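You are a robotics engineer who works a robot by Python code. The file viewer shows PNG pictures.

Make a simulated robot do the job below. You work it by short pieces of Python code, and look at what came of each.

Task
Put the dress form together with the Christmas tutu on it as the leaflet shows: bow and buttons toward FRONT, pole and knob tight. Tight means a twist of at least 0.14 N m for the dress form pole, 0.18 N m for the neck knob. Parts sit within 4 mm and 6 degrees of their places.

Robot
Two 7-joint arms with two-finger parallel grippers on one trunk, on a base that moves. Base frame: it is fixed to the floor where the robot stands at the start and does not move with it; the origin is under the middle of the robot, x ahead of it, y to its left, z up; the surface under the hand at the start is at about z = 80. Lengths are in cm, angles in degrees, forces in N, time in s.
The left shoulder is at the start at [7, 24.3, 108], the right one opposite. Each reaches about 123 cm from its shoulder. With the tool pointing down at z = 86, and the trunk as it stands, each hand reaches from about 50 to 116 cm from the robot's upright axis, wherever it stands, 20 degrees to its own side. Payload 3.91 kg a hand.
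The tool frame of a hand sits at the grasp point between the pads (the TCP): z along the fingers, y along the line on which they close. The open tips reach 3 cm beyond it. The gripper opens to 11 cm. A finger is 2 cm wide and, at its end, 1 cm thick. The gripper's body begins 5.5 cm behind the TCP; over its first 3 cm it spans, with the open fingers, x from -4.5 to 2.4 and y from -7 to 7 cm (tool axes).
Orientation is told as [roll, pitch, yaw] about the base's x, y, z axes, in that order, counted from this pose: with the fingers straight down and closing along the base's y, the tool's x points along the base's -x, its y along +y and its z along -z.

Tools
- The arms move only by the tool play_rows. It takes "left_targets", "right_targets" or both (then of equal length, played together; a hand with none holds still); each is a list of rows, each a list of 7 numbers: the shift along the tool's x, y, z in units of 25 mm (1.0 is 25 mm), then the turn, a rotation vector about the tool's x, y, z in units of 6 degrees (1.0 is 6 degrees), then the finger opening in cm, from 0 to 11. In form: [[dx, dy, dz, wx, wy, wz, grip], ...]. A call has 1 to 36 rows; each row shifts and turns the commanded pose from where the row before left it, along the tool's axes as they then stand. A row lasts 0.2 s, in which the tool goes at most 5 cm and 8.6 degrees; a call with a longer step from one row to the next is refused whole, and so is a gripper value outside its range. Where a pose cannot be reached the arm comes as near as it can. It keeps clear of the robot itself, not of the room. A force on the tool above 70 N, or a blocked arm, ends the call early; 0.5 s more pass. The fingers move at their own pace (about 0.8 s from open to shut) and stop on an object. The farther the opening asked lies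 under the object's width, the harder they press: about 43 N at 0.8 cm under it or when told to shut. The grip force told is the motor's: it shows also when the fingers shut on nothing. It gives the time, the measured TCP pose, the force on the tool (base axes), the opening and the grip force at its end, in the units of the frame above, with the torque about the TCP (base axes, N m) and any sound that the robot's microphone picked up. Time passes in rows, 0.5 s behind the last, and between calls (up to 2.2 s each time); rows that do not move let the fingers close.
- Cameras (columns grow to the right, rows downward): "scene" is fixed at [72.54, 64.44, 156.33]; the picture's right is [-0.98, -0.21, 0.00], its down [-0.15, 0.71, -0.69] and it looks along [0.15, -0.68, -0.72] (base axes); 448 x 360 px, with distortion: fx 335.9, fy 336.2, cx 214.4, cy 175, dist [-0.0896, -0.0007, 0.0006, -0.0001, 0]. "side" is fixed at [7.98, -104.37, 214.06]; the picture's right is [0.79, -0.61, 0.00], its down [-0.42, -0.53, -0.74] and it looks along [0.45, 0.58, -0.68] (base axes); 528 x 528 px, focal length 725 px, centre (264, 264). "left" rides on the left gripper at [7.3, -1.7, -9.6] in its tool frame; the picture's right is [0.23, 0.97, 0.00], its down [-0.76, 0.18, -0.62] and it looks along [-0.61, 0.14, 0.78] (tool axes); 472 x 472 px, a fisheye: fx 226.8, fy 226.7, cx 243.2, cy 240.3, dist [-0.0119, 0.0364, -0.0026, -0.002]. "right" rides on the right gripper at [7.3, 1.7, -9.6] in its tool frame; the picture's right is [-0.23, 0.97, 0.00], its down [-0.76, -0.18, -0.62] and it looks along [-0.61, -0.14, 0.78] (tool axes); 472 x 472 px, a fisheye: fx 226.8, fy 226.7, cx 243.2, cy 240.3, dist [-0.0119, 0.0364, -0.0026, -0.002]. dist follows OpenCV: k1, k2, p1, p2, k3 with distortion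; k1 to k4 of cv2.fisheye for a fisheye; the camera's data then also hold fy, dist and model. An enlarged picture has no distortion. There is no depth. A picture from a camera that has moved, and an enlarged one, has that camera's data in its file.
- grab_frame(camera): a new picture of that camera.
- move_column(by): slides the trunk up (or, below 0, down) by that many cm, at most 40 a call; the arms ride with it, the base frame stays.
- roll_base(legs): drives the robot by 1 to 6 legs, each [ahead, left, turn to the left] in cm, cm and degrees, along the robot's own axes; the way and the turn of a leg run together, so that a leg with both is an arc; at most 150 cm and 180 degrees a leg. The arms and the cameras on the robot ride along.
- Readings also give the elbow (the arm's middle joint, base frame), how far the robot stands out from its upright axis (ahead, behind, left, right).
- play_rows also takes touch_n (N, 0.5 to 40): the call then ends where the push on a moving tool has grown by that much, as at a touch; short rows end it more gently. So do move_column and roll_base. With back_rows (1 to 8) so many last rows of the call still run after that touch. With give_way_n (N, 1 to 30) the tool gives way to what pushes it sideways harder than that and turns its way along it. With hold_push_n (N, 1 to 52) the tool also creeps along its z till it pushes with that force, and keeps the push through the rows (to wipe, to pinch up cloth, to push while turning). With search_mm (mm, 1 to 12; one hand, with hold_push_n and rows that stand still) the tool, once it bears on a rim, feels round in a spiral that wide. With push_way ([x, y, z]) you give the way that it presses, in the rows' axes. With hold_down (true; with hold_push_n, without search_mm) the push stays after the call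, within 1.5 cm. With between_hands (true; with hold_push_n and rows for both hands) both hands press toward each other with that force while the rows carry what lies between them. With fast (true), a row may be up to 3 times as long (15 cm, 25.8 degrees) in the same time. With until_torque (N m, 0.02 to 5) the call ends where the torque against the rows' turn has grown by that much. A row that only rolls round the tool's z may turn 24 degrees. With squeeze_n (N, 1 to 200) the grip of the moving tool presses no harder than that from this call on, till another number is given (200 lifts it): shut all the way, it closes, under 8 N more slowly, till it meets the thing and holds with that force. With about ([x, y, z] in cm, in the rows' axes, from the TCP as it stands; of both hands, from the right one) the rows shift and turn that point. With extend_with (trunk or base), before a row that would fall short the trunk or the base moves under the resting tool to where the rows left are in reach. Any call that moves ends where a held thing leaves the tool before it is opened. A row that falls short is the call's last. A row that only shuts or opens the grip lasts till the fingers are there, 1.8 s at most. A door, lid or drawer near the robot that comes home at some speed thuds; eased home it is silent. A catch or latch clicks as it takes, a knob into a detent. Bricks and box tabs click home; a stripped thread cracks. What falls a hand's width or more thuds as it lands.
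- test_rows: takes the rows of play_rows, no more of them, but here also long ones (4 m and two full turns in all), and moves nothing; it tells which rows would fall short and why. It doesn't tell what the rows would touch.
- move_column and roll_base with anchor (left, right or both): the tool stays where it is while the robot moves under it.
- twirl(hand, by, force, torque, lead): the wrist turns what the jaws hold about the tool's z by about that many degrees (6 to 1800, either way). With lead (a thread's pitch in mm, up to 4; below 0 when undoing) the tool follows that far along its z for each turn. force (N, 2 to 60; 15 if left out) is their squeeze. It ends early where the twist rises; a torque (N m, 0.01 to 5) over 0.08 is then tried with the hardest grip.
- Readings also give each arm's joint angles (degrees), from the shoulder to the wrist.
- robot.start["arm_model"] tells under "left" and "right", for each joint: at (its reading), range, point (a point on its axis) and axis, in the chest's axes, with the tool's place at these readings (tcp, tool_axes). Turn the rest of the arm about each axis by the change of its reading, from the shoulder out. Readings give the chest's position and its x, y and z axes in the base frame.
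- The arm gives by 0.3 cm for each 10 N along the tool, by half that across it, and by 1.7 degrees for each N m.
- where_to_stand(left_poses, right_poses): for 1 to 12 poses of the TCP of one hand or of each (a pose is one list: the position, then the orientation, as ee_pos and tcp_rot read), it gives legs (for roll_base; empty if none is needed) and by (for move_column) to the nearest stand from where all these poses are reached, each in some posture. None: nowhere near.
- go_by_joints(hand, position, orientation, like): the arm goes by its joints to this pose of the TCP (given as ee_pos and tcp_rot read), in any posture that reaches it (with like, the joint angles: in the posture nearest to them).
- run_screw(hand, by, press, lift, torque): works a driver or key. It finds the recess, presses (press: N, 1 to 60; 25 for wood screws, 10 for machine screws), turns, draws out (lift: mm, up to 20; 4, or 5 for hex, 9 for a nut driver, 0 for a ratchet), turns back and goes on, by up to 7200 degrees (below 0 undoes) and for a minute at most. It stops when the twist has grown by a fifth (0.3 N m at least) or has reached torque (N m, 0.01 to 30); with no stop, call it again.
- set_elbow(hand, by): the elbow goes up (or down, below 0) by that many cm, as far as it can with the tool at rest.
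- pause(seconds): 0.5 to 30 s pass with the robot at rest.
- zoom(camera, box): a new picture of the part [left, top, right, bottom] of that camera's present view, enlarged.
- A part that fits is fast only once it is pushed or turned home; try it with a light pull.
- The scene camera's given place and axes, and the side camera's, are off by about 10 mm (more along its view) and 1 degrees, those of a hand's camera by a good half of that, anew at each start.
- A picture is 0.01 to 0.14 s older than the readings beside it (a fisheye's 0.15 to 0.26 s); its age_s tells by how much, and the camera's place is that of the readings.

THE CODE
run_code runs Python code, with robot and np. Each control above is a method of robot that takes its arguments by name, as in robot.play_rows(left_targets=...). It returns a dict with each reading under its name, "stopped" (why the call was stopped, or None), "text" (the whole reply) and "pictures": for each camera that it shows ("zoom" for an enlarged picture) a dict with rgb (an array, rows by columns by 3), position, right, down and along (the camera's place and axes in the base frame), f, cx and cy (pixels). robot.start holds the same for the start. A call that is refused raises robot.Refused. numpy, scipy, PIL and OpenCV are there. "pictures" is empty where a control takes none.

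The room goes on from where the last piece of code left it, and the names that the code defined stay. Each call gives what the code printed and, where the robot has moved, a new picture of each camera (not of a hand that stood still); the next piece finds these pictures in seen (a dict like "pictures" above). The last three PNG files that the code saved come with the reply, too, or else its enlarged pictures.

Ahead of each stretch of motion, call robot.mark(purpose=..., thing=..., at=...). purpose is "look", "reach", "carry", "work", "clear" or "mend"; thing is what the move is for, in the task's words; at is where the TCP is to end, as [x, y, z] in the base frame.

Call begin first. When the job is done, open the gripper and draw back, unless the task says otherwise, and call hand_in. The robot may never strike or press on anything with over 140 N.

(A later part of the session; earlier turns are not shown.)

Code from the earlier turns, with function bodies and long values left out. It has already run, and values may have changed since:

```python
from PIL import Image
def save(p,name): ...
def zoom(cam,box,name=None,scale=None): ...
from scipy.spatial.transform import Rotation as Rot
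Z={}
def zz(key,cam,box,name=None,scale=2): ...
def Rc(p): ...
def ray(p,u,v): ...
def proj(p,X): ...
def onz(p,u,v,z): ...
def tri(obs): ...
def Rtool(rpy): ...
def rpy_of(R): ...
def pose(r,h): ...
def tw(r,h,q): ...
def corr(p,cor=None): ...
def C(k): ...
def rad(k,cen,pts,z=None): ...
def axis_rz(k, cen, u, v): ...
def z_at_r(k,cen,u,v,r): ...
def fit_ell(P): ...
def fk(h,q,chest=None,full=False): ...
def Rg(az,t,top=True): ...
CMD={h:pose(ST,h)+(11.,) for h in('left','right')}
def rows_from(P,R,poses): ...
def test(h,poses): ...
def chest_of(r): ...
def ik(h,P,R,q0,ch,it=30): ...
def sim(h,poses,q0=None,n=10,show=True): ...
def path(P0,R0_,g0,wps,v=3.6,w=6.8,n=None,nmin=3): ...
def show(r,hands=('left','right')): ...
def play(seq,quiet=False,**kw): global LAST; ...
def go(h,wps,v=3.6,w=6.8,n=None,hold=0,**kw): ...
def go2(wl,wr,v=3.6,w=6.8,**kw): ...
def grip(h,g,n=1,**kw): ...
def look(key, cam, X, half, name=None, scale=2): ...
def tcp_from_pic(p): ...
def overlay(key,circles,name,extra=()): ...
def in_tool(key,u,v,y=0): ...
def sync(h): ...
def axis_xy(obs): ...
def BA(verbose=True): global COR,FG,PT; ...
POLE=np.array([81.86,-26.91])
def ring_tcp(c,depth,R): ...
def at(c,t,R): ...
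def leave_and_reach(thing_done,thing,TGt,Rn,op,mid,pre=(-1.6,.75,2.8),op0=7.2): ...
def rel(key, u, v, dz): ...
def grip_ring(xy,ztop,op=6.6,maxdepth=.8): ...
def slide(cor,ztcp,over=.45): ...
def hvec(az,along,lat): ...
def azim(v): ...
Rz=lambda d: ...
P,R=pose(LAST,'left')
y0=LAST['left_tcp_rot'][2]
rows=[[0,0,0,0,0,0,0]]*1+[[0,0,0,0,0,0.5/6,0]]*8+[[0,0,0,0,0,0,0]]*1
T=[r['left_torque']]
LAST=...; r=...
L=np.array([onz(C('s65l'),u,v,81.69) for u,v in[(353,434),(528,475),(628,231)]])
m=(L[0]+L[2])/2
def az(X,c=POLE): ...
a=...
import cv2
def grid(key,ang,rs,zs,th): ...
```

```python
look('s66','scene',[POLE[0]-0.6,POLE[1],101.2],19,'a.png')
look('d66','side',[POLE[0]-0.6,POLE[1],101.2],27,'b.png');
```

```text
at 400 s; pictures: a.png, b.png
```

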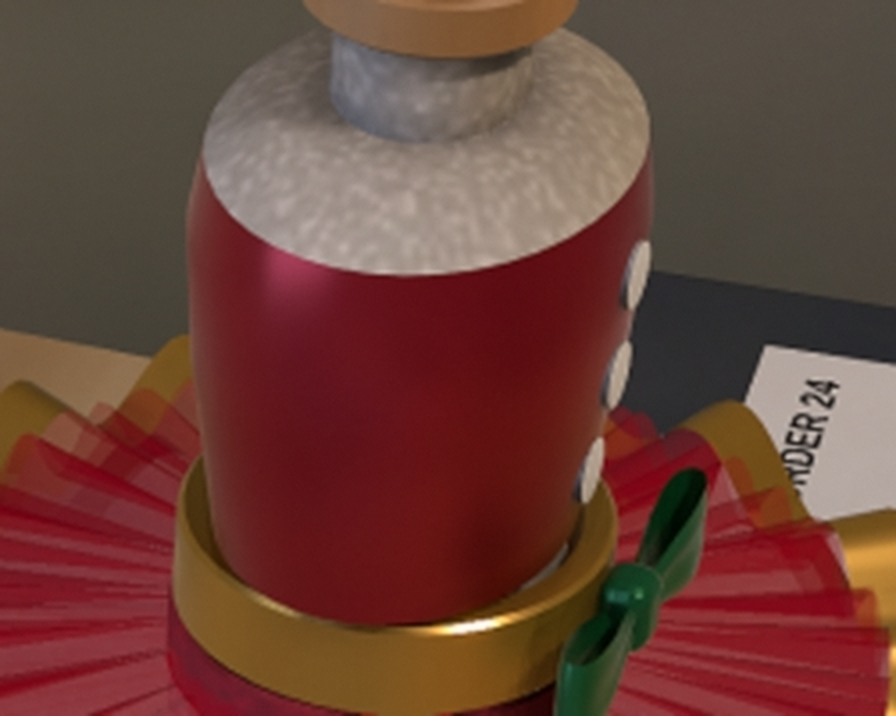

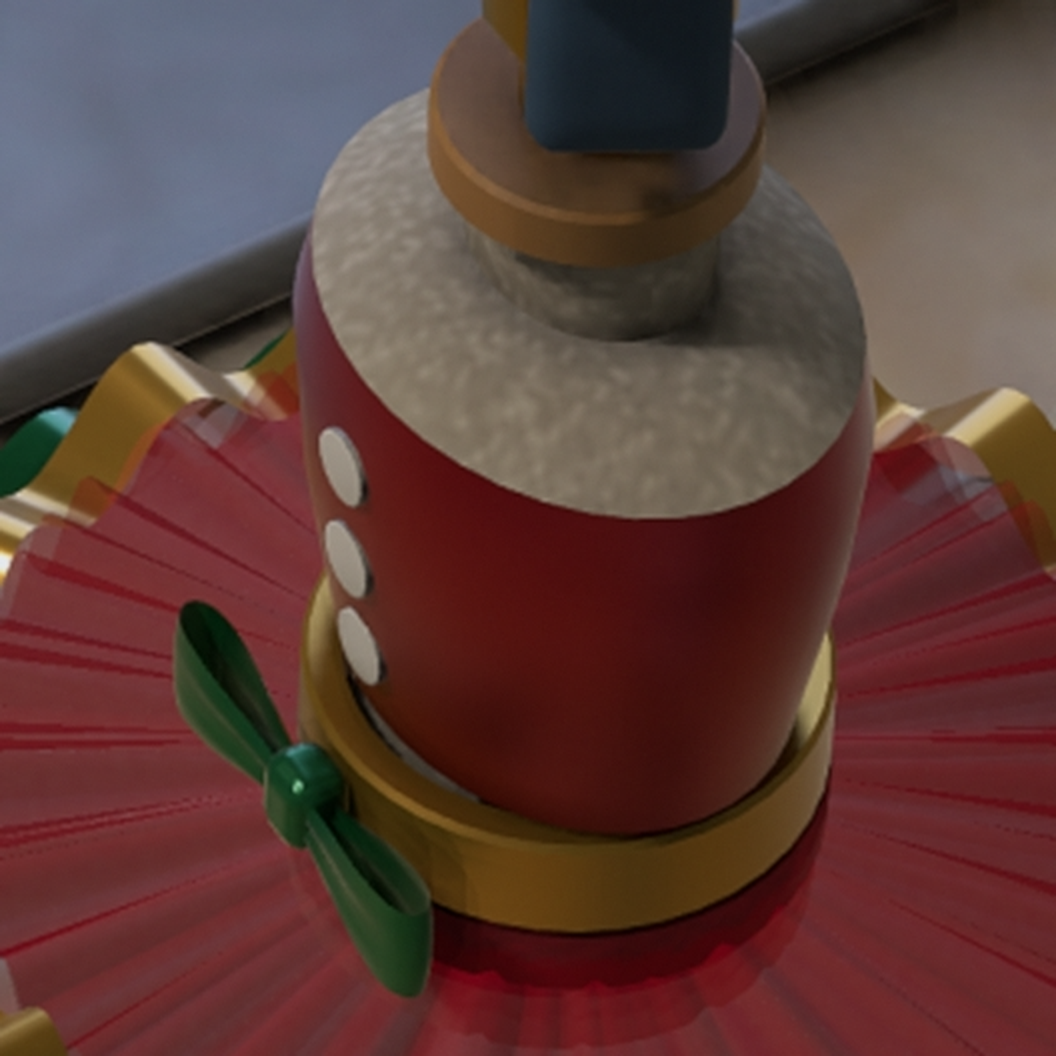

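```python
from scipy.optimize import least_squares
def seam(key,us,v0,v1):
    im=cv2.GaussianBlur(Z[key]['rgb'].astype(np.float32),(0,0),0.7); g=im[...,1]/(im[...,0]+1); out=[]
    for u in us:
        col=g[v0//2:v1//2,u//2]; 
        i=np.where((col[:-1]>0.55)&(col[1:]<=0.55))[0]
        if len(i): i=i[-1]; out.append((u//2*2+1,(v0//2+i+(col[i]-0.55)/(col[i]-col[i+1]))*2+1))
    return out
A=seam('s66',range(216,630,12),150,300)[:]; B=seam('d66',range(380,850,12),330,540)+seam('d66',range(326,380,8),250,415)
A=[p for p in A if not(p[0]>612 and p[1]>235)]
def res(x):
    cx,cy,z,a,b,t=x; o=[]
    for k,S_ in(('s66',A),('d66',B)):
        for u,v in S_:
            X=onz(C(k),u,v,z)[:2]-[cx,cy]; p=X@[np.cos(t),np.sin(t)]; q=X@[-np.sin(t),np.cos(t)]
            o.append((np.hypot(p/a,q/b)-1)*3)
    return np.array(o)
f=least_squares(res,[*POLE,104.6,2.8,3.4,np.radians(170)],loss='soft_l1',f_scale=0.02); print(f.x,np.degrees(f.x[5]),np.abs(f.fun).mean(),len(A),len(B))
cb=f.x[:2]
for a,b in[((638,274),(341,466)),((620,374),(346,558)),((592,469),(359,645))]:
    X,e=tri([(C('s66'),*a),(C('d66'),*b)]); print(X,e,az(X),az(X,cb))
X,e=tri([(C('s66'),632,603),(C('d66'),298,795)]); print('knot',X,e,az(X))
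# ring: silhouettes
print('ring axis',axis_xy([(C('s66'),(177+619)/2,525),(C('d66'),(302+834)/2,670)]))
t1,e1=tri([(C('s65w'),574,249),(C('d65w'),479,540)]); t2,e2=tri([(C('s65w'),527,320),(C('d65w'),392,422)])
print(t1,e1,t2,e2,np.degrees(np.arctan2(*(t2-t1)[[1,0]]))+90)
```

```text
[ 81.809 -26.873 104.478   2.831   3.576   2.936] 168.24529627806518 0.0037381912485920685 35 46
[ 78.869 -26.321 103.163] [0.01, 0.01] 168.85598761446147 169.36589699210958
[ 78.971 -26.351 101.66 ] [0.01, 0.01] 169.0515869914241 169.58409677314881
[ 79.198 -26.395 100.162] [0.02, 0.02] 169.0541517873263 169.6331366850233
knot [ 78.456 -26.356  98.212] [0.04, 0.04] 170.7567406273849
ring axis [ 81.783 -27.005]
[ 78.089 -28.815  98.729] [0.04, 0.04] [ 78.97  -23.973  98.959] [0.06, 0.06] 169.68942364541334
at 400 s; pictures: none, as the robot has not moved
```

```python
T=[]
for i in range(5):
    r=robot.pause(seconds=0.5); LAST=r; T.append(r['left_torque'][2]); 
print('baseline',T,np.mean(T),r['left_tcp_rot'],r.get('left_mean force'),r['time'])
y0=LAST['left_tcp_rot'][2]
rows=[[0,0,0,0,0,0.3/6,0]]*5+[[0,0,0,0,0,0,0]]
r=robot.play_rows(left_targets=rows,hold_push_n=12,hold_down=True,until_torque=0.185); LAST=r; CMD['left']=pose(r,'left')+(0,)
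show(r,('left',)); print('turned',(y0-r['left_tcp_rot'][2]))
look('s67l','scene',[76,-25.5,81.7],14,'c.png');
```

```text
baseline [0.1, 0.07, 0.07, 0.07, 0.08] 0.07800000000000001 [0.6, 0.6, 142.2] [0.21, -2.46, 12.54] 402.7
t 404.8 stopped: None
left pos [ 81.8  -26.85 111.93] err [0. 0. 0.] [0. 0. 0.] F [0.8, -2.3, 13.2] T [-0.02, 0.0, 0.15] open 2.63 grip 42.7 
   q [99.4, -1.1, -87.8, 68.7, -82.3, 94.0, 31.1] elbow [60.26, 19.62, 126.73]
{"left joints allow a turn about the tool's z of": [200.0, -140.0], 'robot x, y, heading': [-0.08, -0.12, -0.1], 'chest position': [1.09, -0.53, 117.9]}
turned 1.3999999999999773
at 405 s; pictures: scene, side, c.png
```

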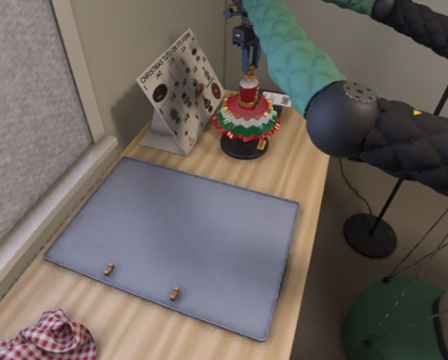

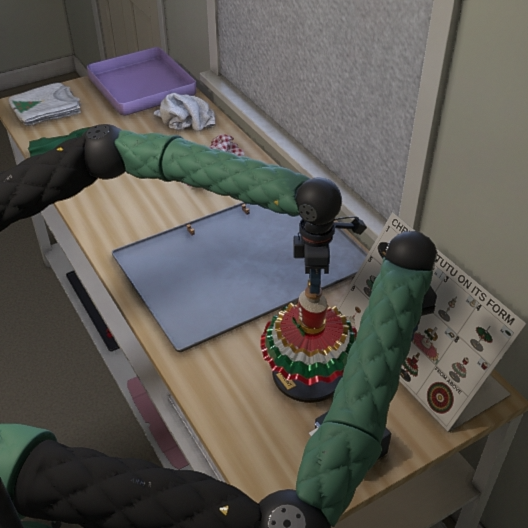

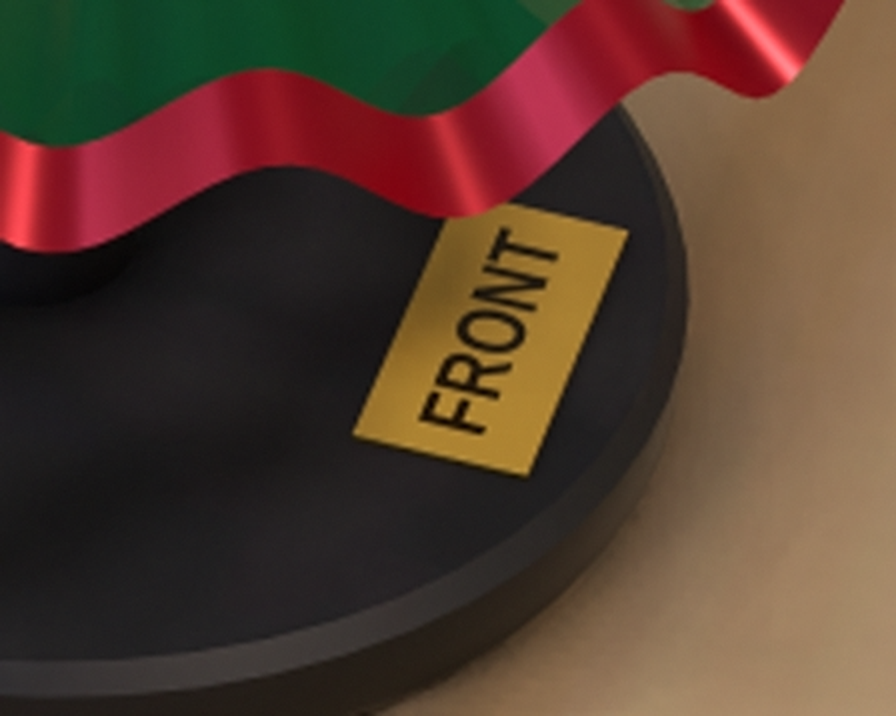

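```python
T=[]
for i in range(2):
    r=robot.pause(seconds=0.5); LAST=r; T.append(r['left_torque'][2]); 
print('baseline',T)
y0=LAST['left_tcp_rot'][2]
rows=[[0,0,0,0,0,0.6/6,0]]*32
r=robot.play_rows(left_targets=rows,hold_push_n=12,hold_down=True,until_torque=0.17); LAST=r; CMD['left']=pose(r,'left')+(0,)
show(r,('left',)); print('turned',(y0-r['left_tcp_rot'][2]))
look('s68','scene',[POLE[0]-0.6,POLE[1],101.2],19,'a.png')
look('d68','side',[POLE[0]-0.6,POLE[1],101.2],27,'b.png')
look('s68l','scene',[76,-25.5,81.7],14,'c.png');
```

```text
baseline [0.12, 0.12]
t 411.3 stopped: stopped in row 15 (left hand): the torque grew by the amount asked; the commanded pose is now the measured one
left pos [ 81.8  -26.85 111.93] err [0. 0. 0.] [0. 0. 0.] F [0.0, -1.9, 0.1] T [-0.05, -0.05, 0.01] open 2.63 grip 43.0 
   q [99.3, -1.0, -87.5, 68.9, -82.5, 94.2, 23.3] elbow [60.21, 19.66, 126.75]
{"left joints allow a turn about the tool's z of": [190.0, -150.0], 'robot x, y, heading': [-0.08, -0.12, -0.1], 'chest position': [1.23, -0.58, 117.7], 'stopped in row 15 (left hand)': 'the torque grew by the amount asked; the commanded pose is now the measured one'}
turned 7.799999999999983
at 411 s; pictures: scene, left, side, a.png, b.png, c.png
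```

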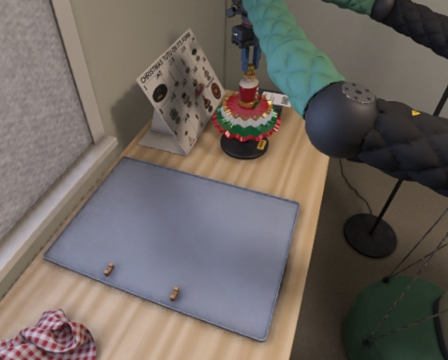

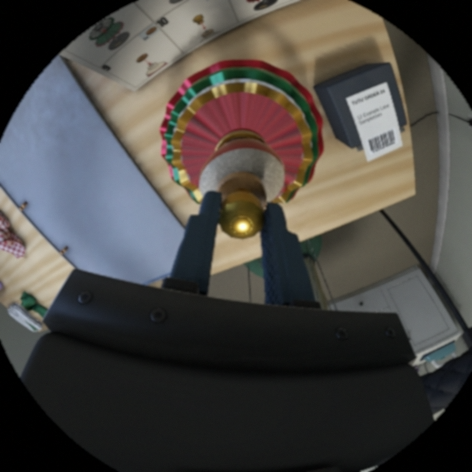

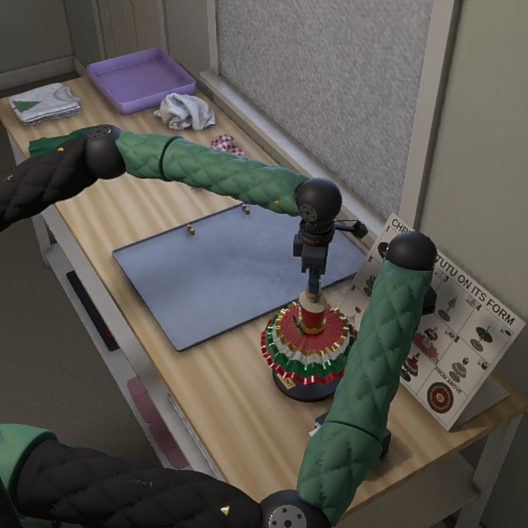

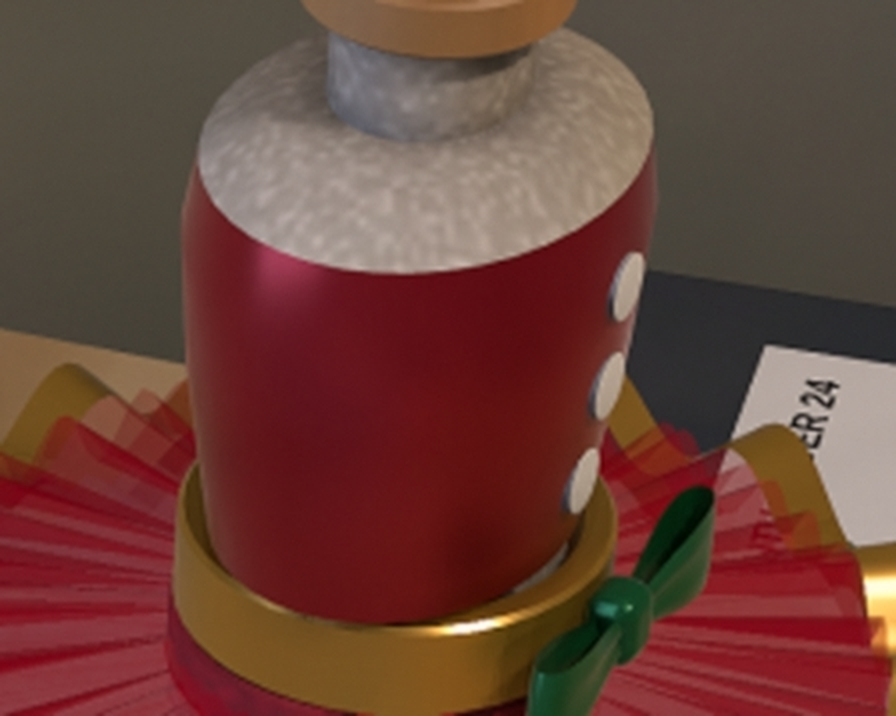

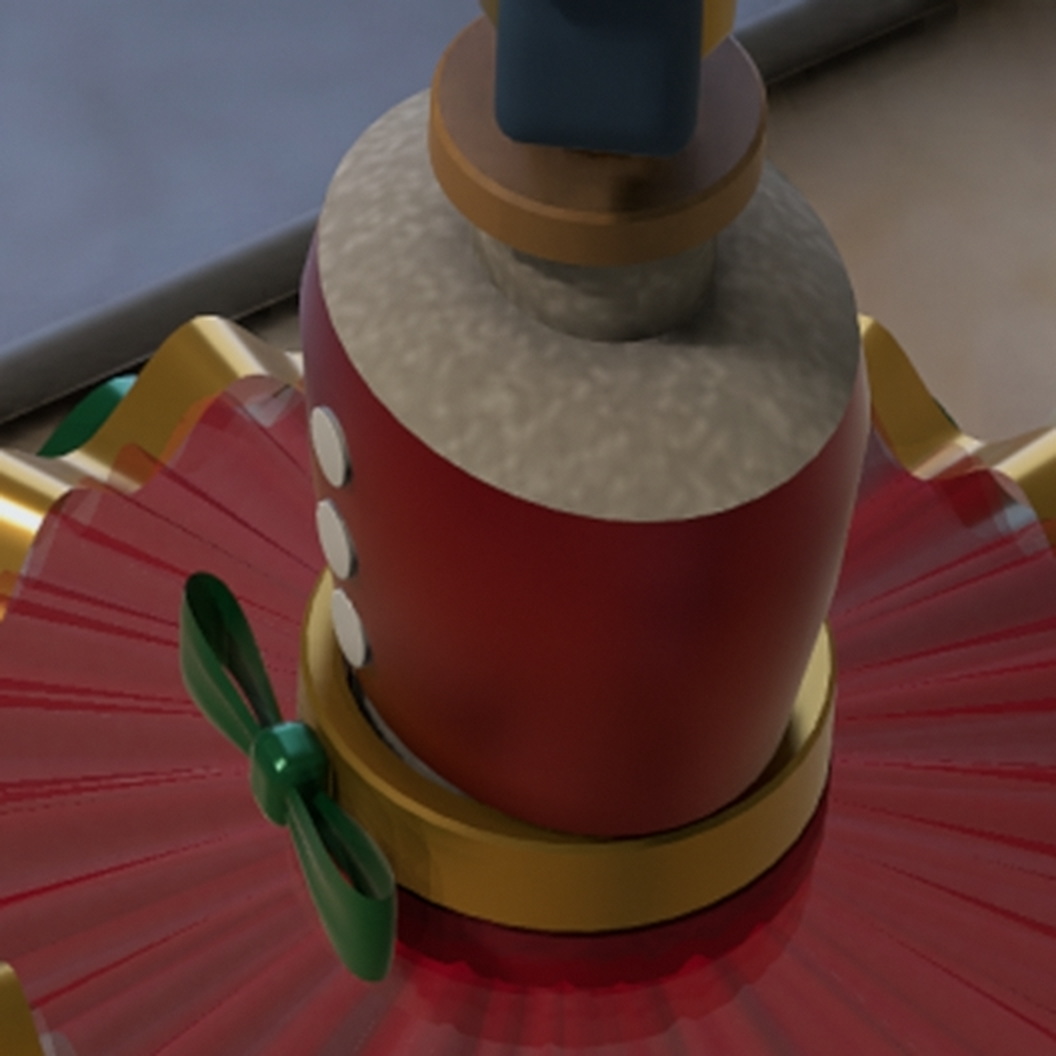

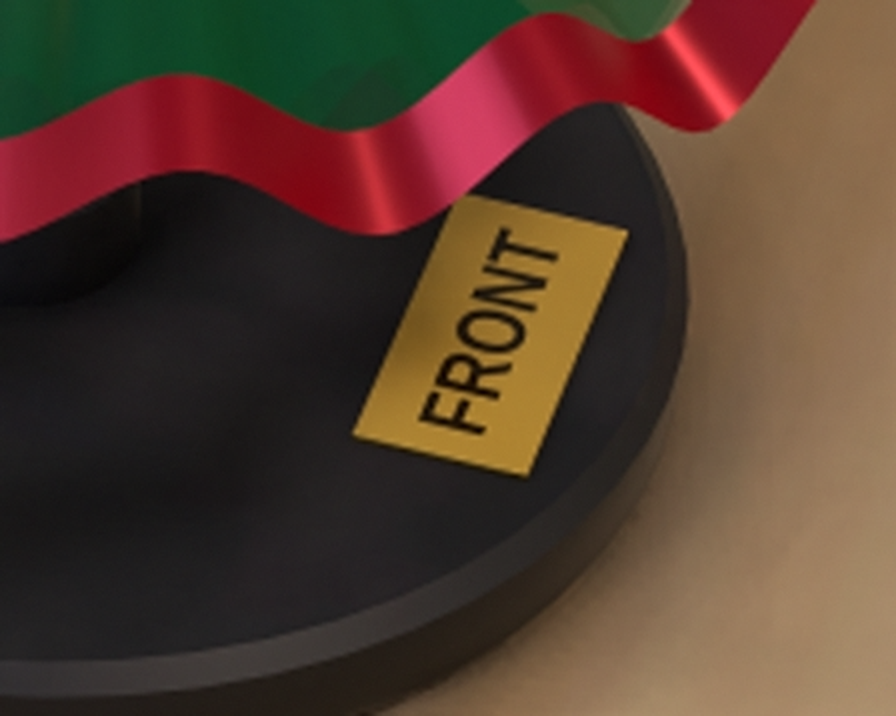

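```python
def fit_bodice(ks,kd):
    A=seam(ks,range(216,600,12),150,300); B=seam(kd,range(380,845,12),330,540)+seam(kd,range(330,380,8),250,400)
    def res(x):
        cx,cy,z,a,b,t=x; o=[]
        for k,S_ in((ks,A),(kd,B)):
            for u,v in S_:
                X=onz(C(k),u,v,z)[:2]-[cx,cy]; p=X@[np.cos(t),np.sin(t)]; q=X@[-np.sin(t),np.cos(t)]
                o.append((np.hypot(p/a,q/b)-1)*3)
        return np.array(o)
    f=least_squares(res,[*POLE,104.6,2.8,3.4,np.radians(168)],loss='soft_l1',f_scale=0.02); print(f.x,np.degrees(f.x[5]),np.abs(f.fun).mean(),len(A),len(B)); return f.x
fb=fit_bodice('s68','d68')
for a,b in[((628,287),(328,446)),((609,386),(334,538)),((583,481),(348,628))]:
    X,e=tri([(C('s68'),*a),(C('d68'),*b)]); print(X,e,az(X),az(X,fb[:2]))
X,e=tri([(C('s68'),622,619),(C('d68'),285,773)]); print('knot',X,e,az(X))
print(list(Z.keys()))
```

```text
[ 81.819 -26.865 104.482   2.833   3.585   2.839] 162.6604880722095 0.003582333304203236 32 45
[ 78.957 -25.998 103.15 ] [0.01, 0.01] 162.5656026963721 163.15971463503357
[ 79.071 -26.038 101.652] [0.01, 0.01] 162.63725215859878 163.2574987147796
[ 79.279 -26.114 100.141] [0.01, 0.01] 162.8547460119595 163.53118070996263
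knot [ 78.554 -26.     98.184] [0.02, 0.02] 164.61846023992032
['s_base', 'd_small', 'd_far', 's_green', 's_wr', 'd_red', 's_pole', 's_bod', 's_small', 'r_base', 'l_small', 'r_tray', 'l_red', 'r_red', 'l_base', 'd_lf', 's_rf', 's_lf', 'd_rf', 'r_fing', 'l_fing', 'd_lcam', 'l1', 'l2', 'r2', 'r3', 'l2h', 'l3', 's3', 'r4', 's4', 'd4', 'r5', 'r6', 'r7', 's7', 'd7', 'r8', 's8', 'l9', 'l10', 'l11', 'l12', 'l13', 's13', 'd13', 'l14', 'l15', 'd15', 'l16', 'd16', 's17', 'd17', 'l17', 's18', 'd18', 'l19', 'd19', 's19', 'd20', 'l20', 'd21', 's20', 'l21', 'l22', 'd22', 's22', 'l23', 'd23', 's23', 'l24', 'd24', 's24', 'l25', 'd25', 's25', 'l26', 'd26', 'l27', 'd27', 'l28', 'd28', 's28', 'l29', 's29', 'l30', 'd30', 'd31', 'l32', 'd32', 'l33', 'd33', 'l34', 'd34', 'l35', 's35', 's36', 'l37', 'd37', 'd38', 'l39', 'd39', 'l40', 'd40', 'l41', 's41', 'l42', 's42', 'l43', 'd43', 'd44', 'l45a', 'l45', 'd45', 'l46', 'd46', 's46', 'l47', 'd47', 's47', 'l48', 's48', 'd48', 'l49', 'l50', 'd50', 'l51', 'd51', 's51', 'l52', 's52', 'l53', 's53', 'l54', 's54', 'd54', 'l55', 'l56', 's56', 'd56', 's57r', 'd57r', 'l57', 's57', 'd57', 's58', 'd58', 's59', 'd59', 's60', 'd60', 's61', 'd61', 'l62', 's62', 'd62', 's62b', 'd62b', 's62l', 's63', 'd63b', 's63l', 'd64b', 's64l', 'l64', 'l65', 'd65b', 's65l', 's65b', 's65w', 'd65w', 'l65w', 's66', 'd66', 's67l', 's68', 'd68', 's68l']
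at 411 s; pictures: none, as the robot has not moved
```

```python
def sheet(keys,name,h=520):
    ims=[Image.fromarray(Z[k]['rgb']) for k in keys]; ims=[i.resize((int(i.width*h/i.height),h),Image.LANCZOS) for i in ims]
    Image.fromarray(np.hstack([np.array(i) for i in ims])).save(name)
sheet(['s_pole','s13','d13'],'a.png'); sheet(['d19','d21','s20'],'b.png'); sheet(['d44','d47','s47'],'c.png')
```

```text
at 411 s; pictures: a.png, b.png, c.png
```

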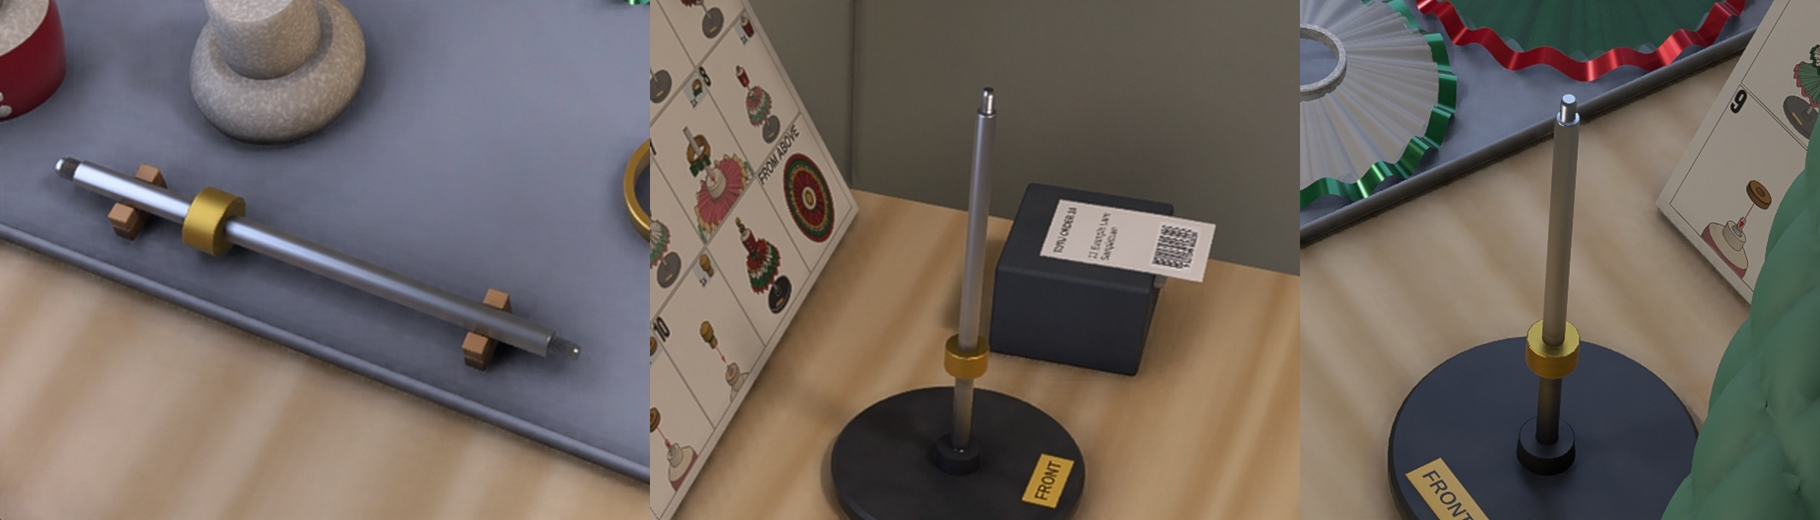

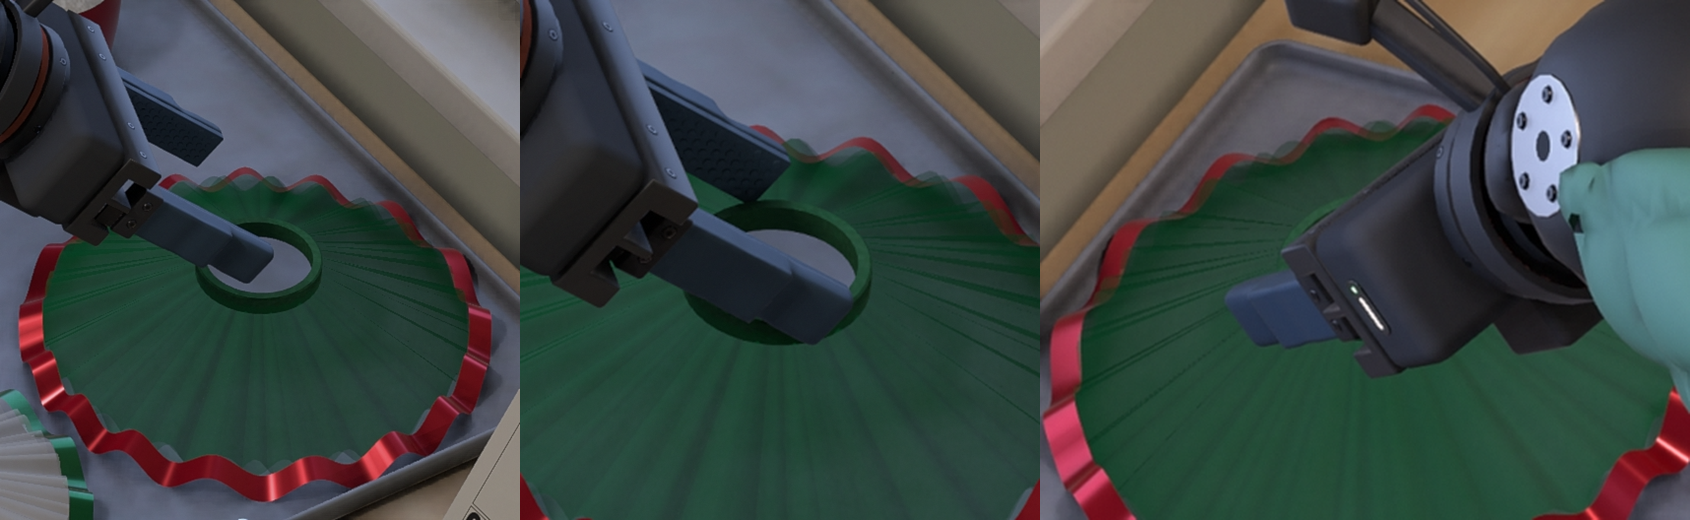

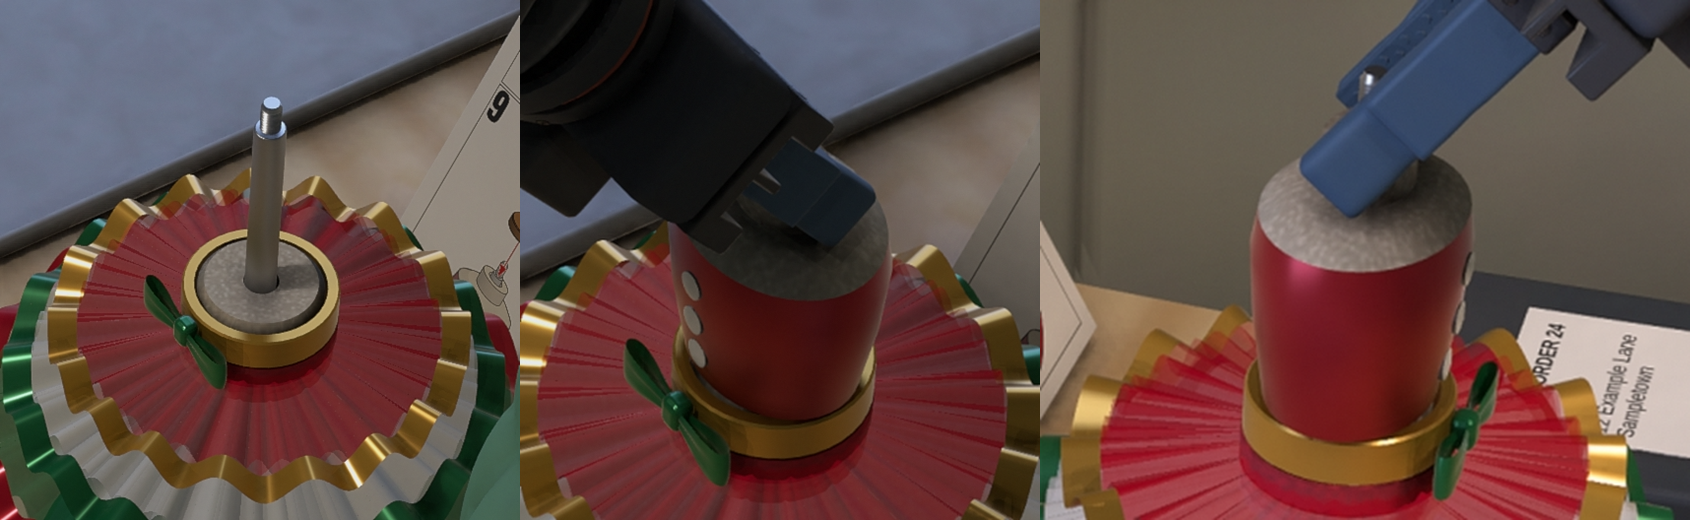

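```python
sync('left'); P,R,_=CMD['left']
yaw=LAST['left_tcp_rot'][2]; print(yaw,np.degrees(np.arctan2(R[1,1],R[0,1]))%360)
R0d=np.diag([-1.,1,-1]); RB=Rot.from_euler('z',163.0,degrees=True).as_matrix()@R0d
print(np.degrees(np.arctan2(RB[1,1],RB[0,1]))%360)
PB=np.array([P[0]-0.03,P[1]+0.02,105.95])
robot.mark(purpose='mend',thing='bodice with its buttons, sash with its bow',at=list(PB))
r=grip('left',9.4,n=1)
r=go('left',[(PB,RB,9.4)],v=1.2,w=5.5,hold=1)
P,R=pose(LAST,'left')
look('l69','left',[P[0],P[1],103.5],95,'c.png')
look('s69','scene',[POLE[0],POLE[1],105],30,'a.png')
look('d69','side',[POLE[0],POLE[1],105],42,'b.png');
```

```text
132.9 222.89511312028395
253.0
t 412.3 stopped: None
left pos [ 81.71 -27.01 111.9 ] err [-0.09 -0.16 -0.03] [ 0.2  0.2 -0. ] F [0.2, 0.7, 0.5] T [0.04, 0.02, 0.0] open 9.46 grip 0.1 
   q [99.3, -1.0, -87.5, 68.9, -82.5, 94.3, 23.4] elbow [60.4, 19.57, 126.77]
{"left joints allow a turn about the tool's z of": [190.0, -150.0], 'robot x, y, heading': [-0.08, -0.12, -0.1], 'chest position': [1.23, -0.55, 117.72]}
t 414.7 stopped: None
left pos [ 81.93 -27.01 105.82] err [ 0.16 -0.18 -0.13] [-0.1 -0.2  0. ] F [-0.6, 0.5, 0.7] T [-0.03, 0.0, -0.03] open 9.46 grip 0.1 
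   q [96.8, -0.9, -90.8, 70.1, -83.9, 90.9, 54.1] elbow [60.56, 19.55, 124.23]
{"left joints allow a turn about the tool's z of": [220.0, -120.0], 'robot x, y, heading': [-0.08, -0.12, -0.1], 'chest position': [1.24, -0.53, 117.72]}
at 415 s; pictures: scene, left, side, c.png, a.png, b.png
```

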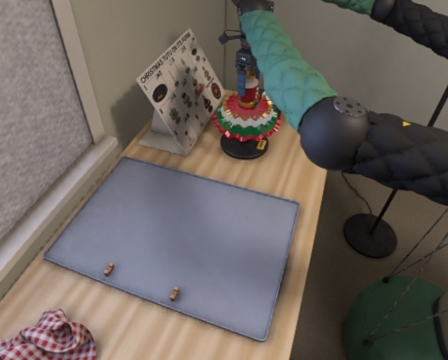

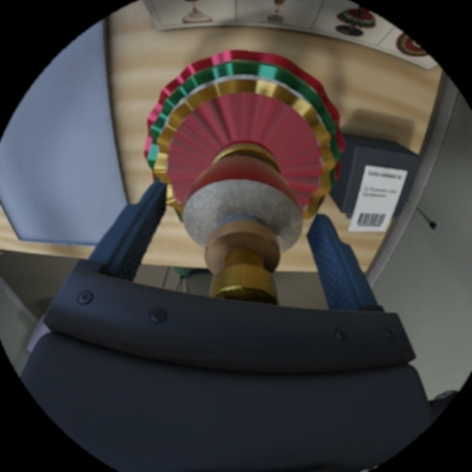

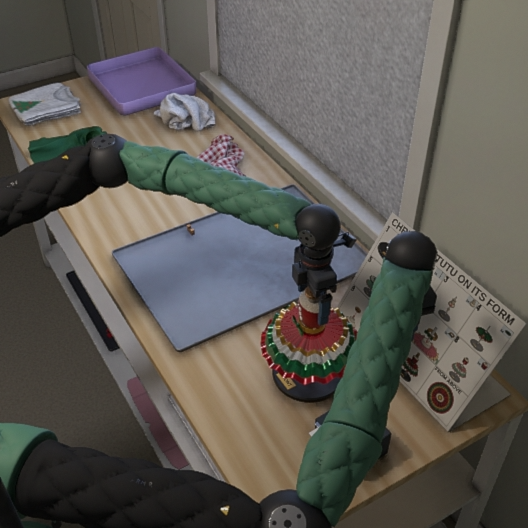

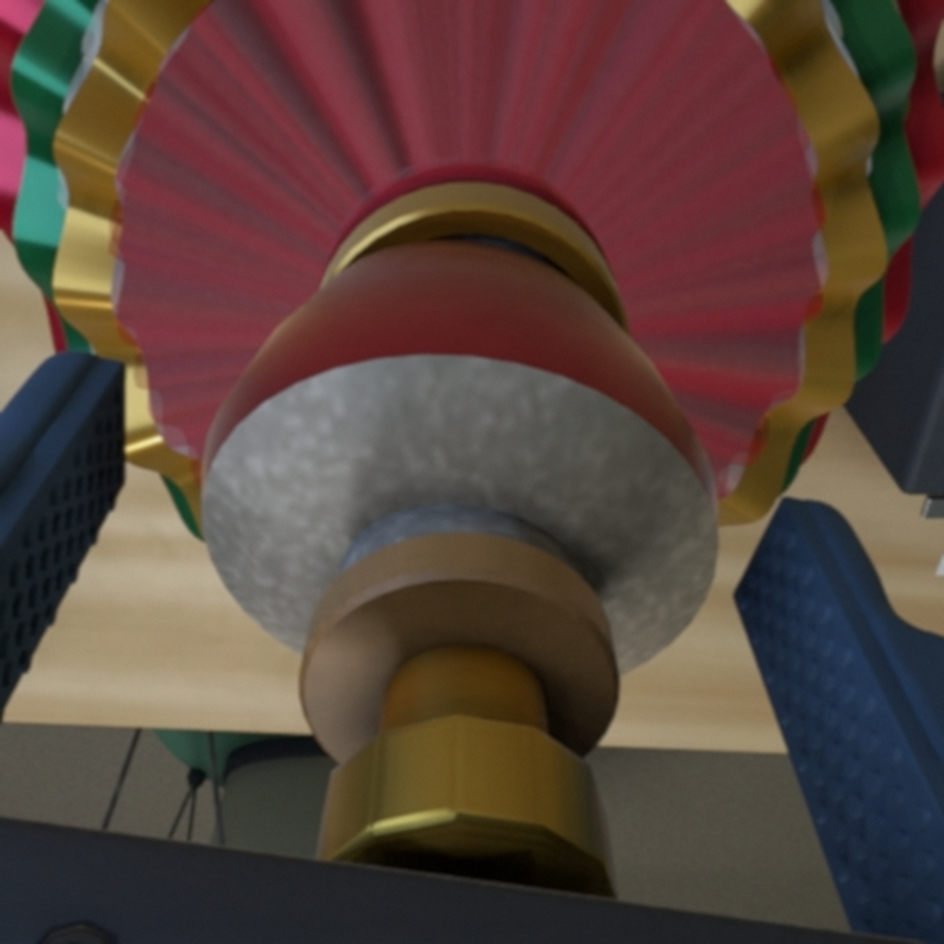

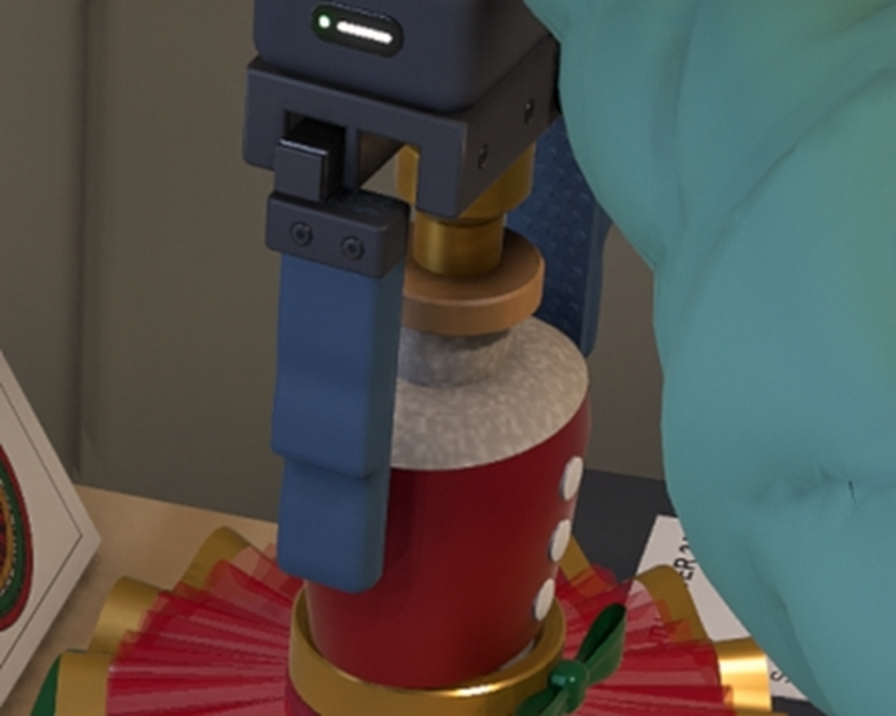

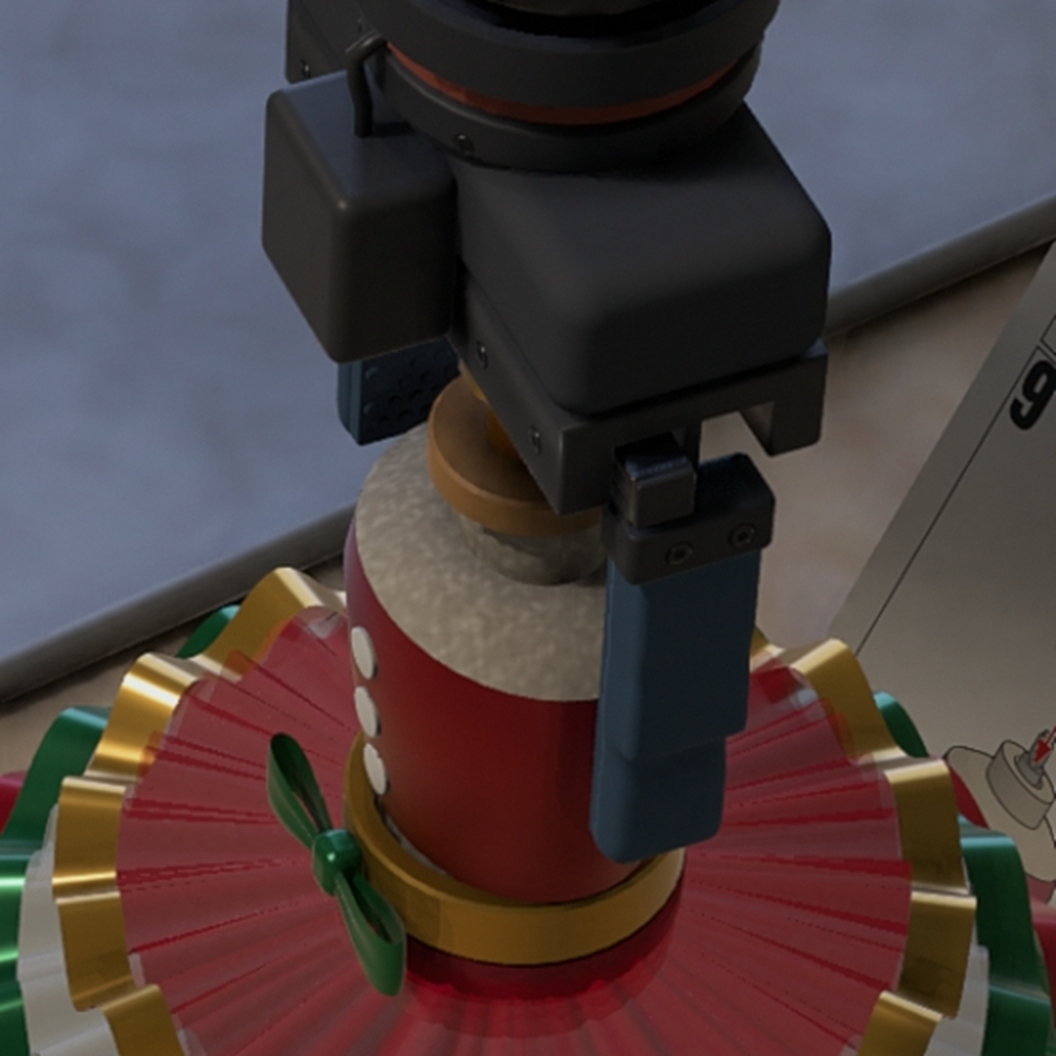

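```python
Sp=[(207,480),(228,440),(270,400),(330,371),(400,356),(470,357),(540,372),(610,400),(670,442),(708,492),(718,550),(700,608),(660,653),(204,520),(222,578),(262,625)]
P,R=pose(LAST,'left')
for dz in(-1.3,-1.45,-1.6):
    pts=np.array([rel('l69',u,v,dz) for u,v in Sp])[:,:2]
    def res(x):
        X=pts-x[:2]; t=x[4]; p=X@[np.cos(t),np.sin(t)]; q=X@[-np.sin(t),np.cos(t)]; return (np.hypot(p/x[2],q/x[3])-1)*3
    f=least_squares(res,[0,0,2.83,3.58,2.84]); print(dz,f.x,np.degrees(f.x[4]),np.abs(f.fun).mean(),'tool',R.T@np.r_[f.x[:2],0])
```

```text
-1.3 [ 0.069 -0.134  2.744  3.462  2.841] 162.77990649276515 0.009000175205323944 tool [0.105 0.108 0.   ]
-1.45 [-0.036 -0.126  2.784  3.512  2.841] 162.7799064721453 0.009000175186603086 tool [0.002 0.131 0.   ]
-1.6 [-0.141 -0.118  2.823  3.561  2.841] 162.77990646574472 0.009000175182064488 tool [-0.1    0.154 -0.   ]
at 415 s; pictures: none, as the robot has not moved
```

```python
tips=np.array([R.T@rel('l69',u,v,-3.0) for u,v in[(125,362),(125,470),(785,500),(735,597)]]); print(tips,tips.mean(0))
dy=float(np.clip(0.135-tips.mean(0)[1],-0.2,0.2))*0.8; print(dy)
r=robot.play_rows(left_targets=[[0,dy/2.5,0,0,0,0,8.2],[0,0,0,0,0,0,0],[0,0,0,0,0,0,0]],squeeze_n=15); LAST=r; CMD['left']=pose(r,'left')+(0,); show(r,('left',))
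y0=r['left_tcp_rot'][2]
rows=[[0,0,0,0,0,0,0]]*3+[[0,0,0,0,0,-0.92/6,0]]*10+[[0,0,0,0,0,0,0]]
r=robot.play_rows(left_targets=rows,hold_push_n=6,until_torque=0.14); LAST=r; CMD['left']=pose(r,'left')+(0,)
show(r,('left',)); print('turned',r['left_tcp_rot'][2]-y0)
look('s70','scene',[POLE[0]-0.6,POLE[1],101.2],19,'a.png')
look('d70','side',[POLE[0]-0.6,POLE[1],101.2],27,'b.png')
look('s70l','scene',[76,-25.5,81.7],14,'c.png');
```

```text
[[ 0.984 -4.809  3.003]
 [-0.729 -4.803  2.997]
 [ 0.934  4.837  3.003]
 [-0.947  4.834  2.997]] [0.061 0.015 3.   ]
0.0961124164956546
t 416.9 stopped: None
left pos [ 81.9  -27.04 105.83] err [0. 0. 0.] [0. 0. 0.] F [-1.1, 2.2, 0.1] T [0.21, -0.07, -0.01] open 7.31 grip 12.0 
   q [96.7, -0.9, -90.7, 70.0, -83.8, 91.0, 54.1] elbow [60.56, 19.55, 124.23]
{"left joints allow a turn about the tool's z of": [220.0, -120.0], 'robot x, y, heading': [-0.08, -0.12, -0.1], 'chest position': [1.15, -0.59, 117.82]}
t 418.4 stopped: stopped in row 5 (left hand): the torque grew by the amount asked; the commanded pose is now the measured one
left pos [ 81.94 -27.05 105.78] err [0. 0. 0.] [0. 0. 0.] F [0.9, -0.5, 0.3] T [-0.02, 0.0, 0.32] open 7.31 grip 12.5 
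   q [96.8, -1.0, -90.8, 69.9, -83.7, 91.2, 54.6] elbow [60.67, 19.53, 124.22]
{"left joints allow a turn about the tool's z of": [220.0, -120.0], 'robot x, y, heading': [-0.08, -0.12, -0.1], 'chest position': [1.17, -0.64, 117.81], 'stopped in row 5 (left hand)': 'the torque grew by the amount asked; the commanded pose is now the measured one'}
turned 0.5999999999999943
at 418 s; pictures: scene, left, side, a.png, b.png, c.png
```

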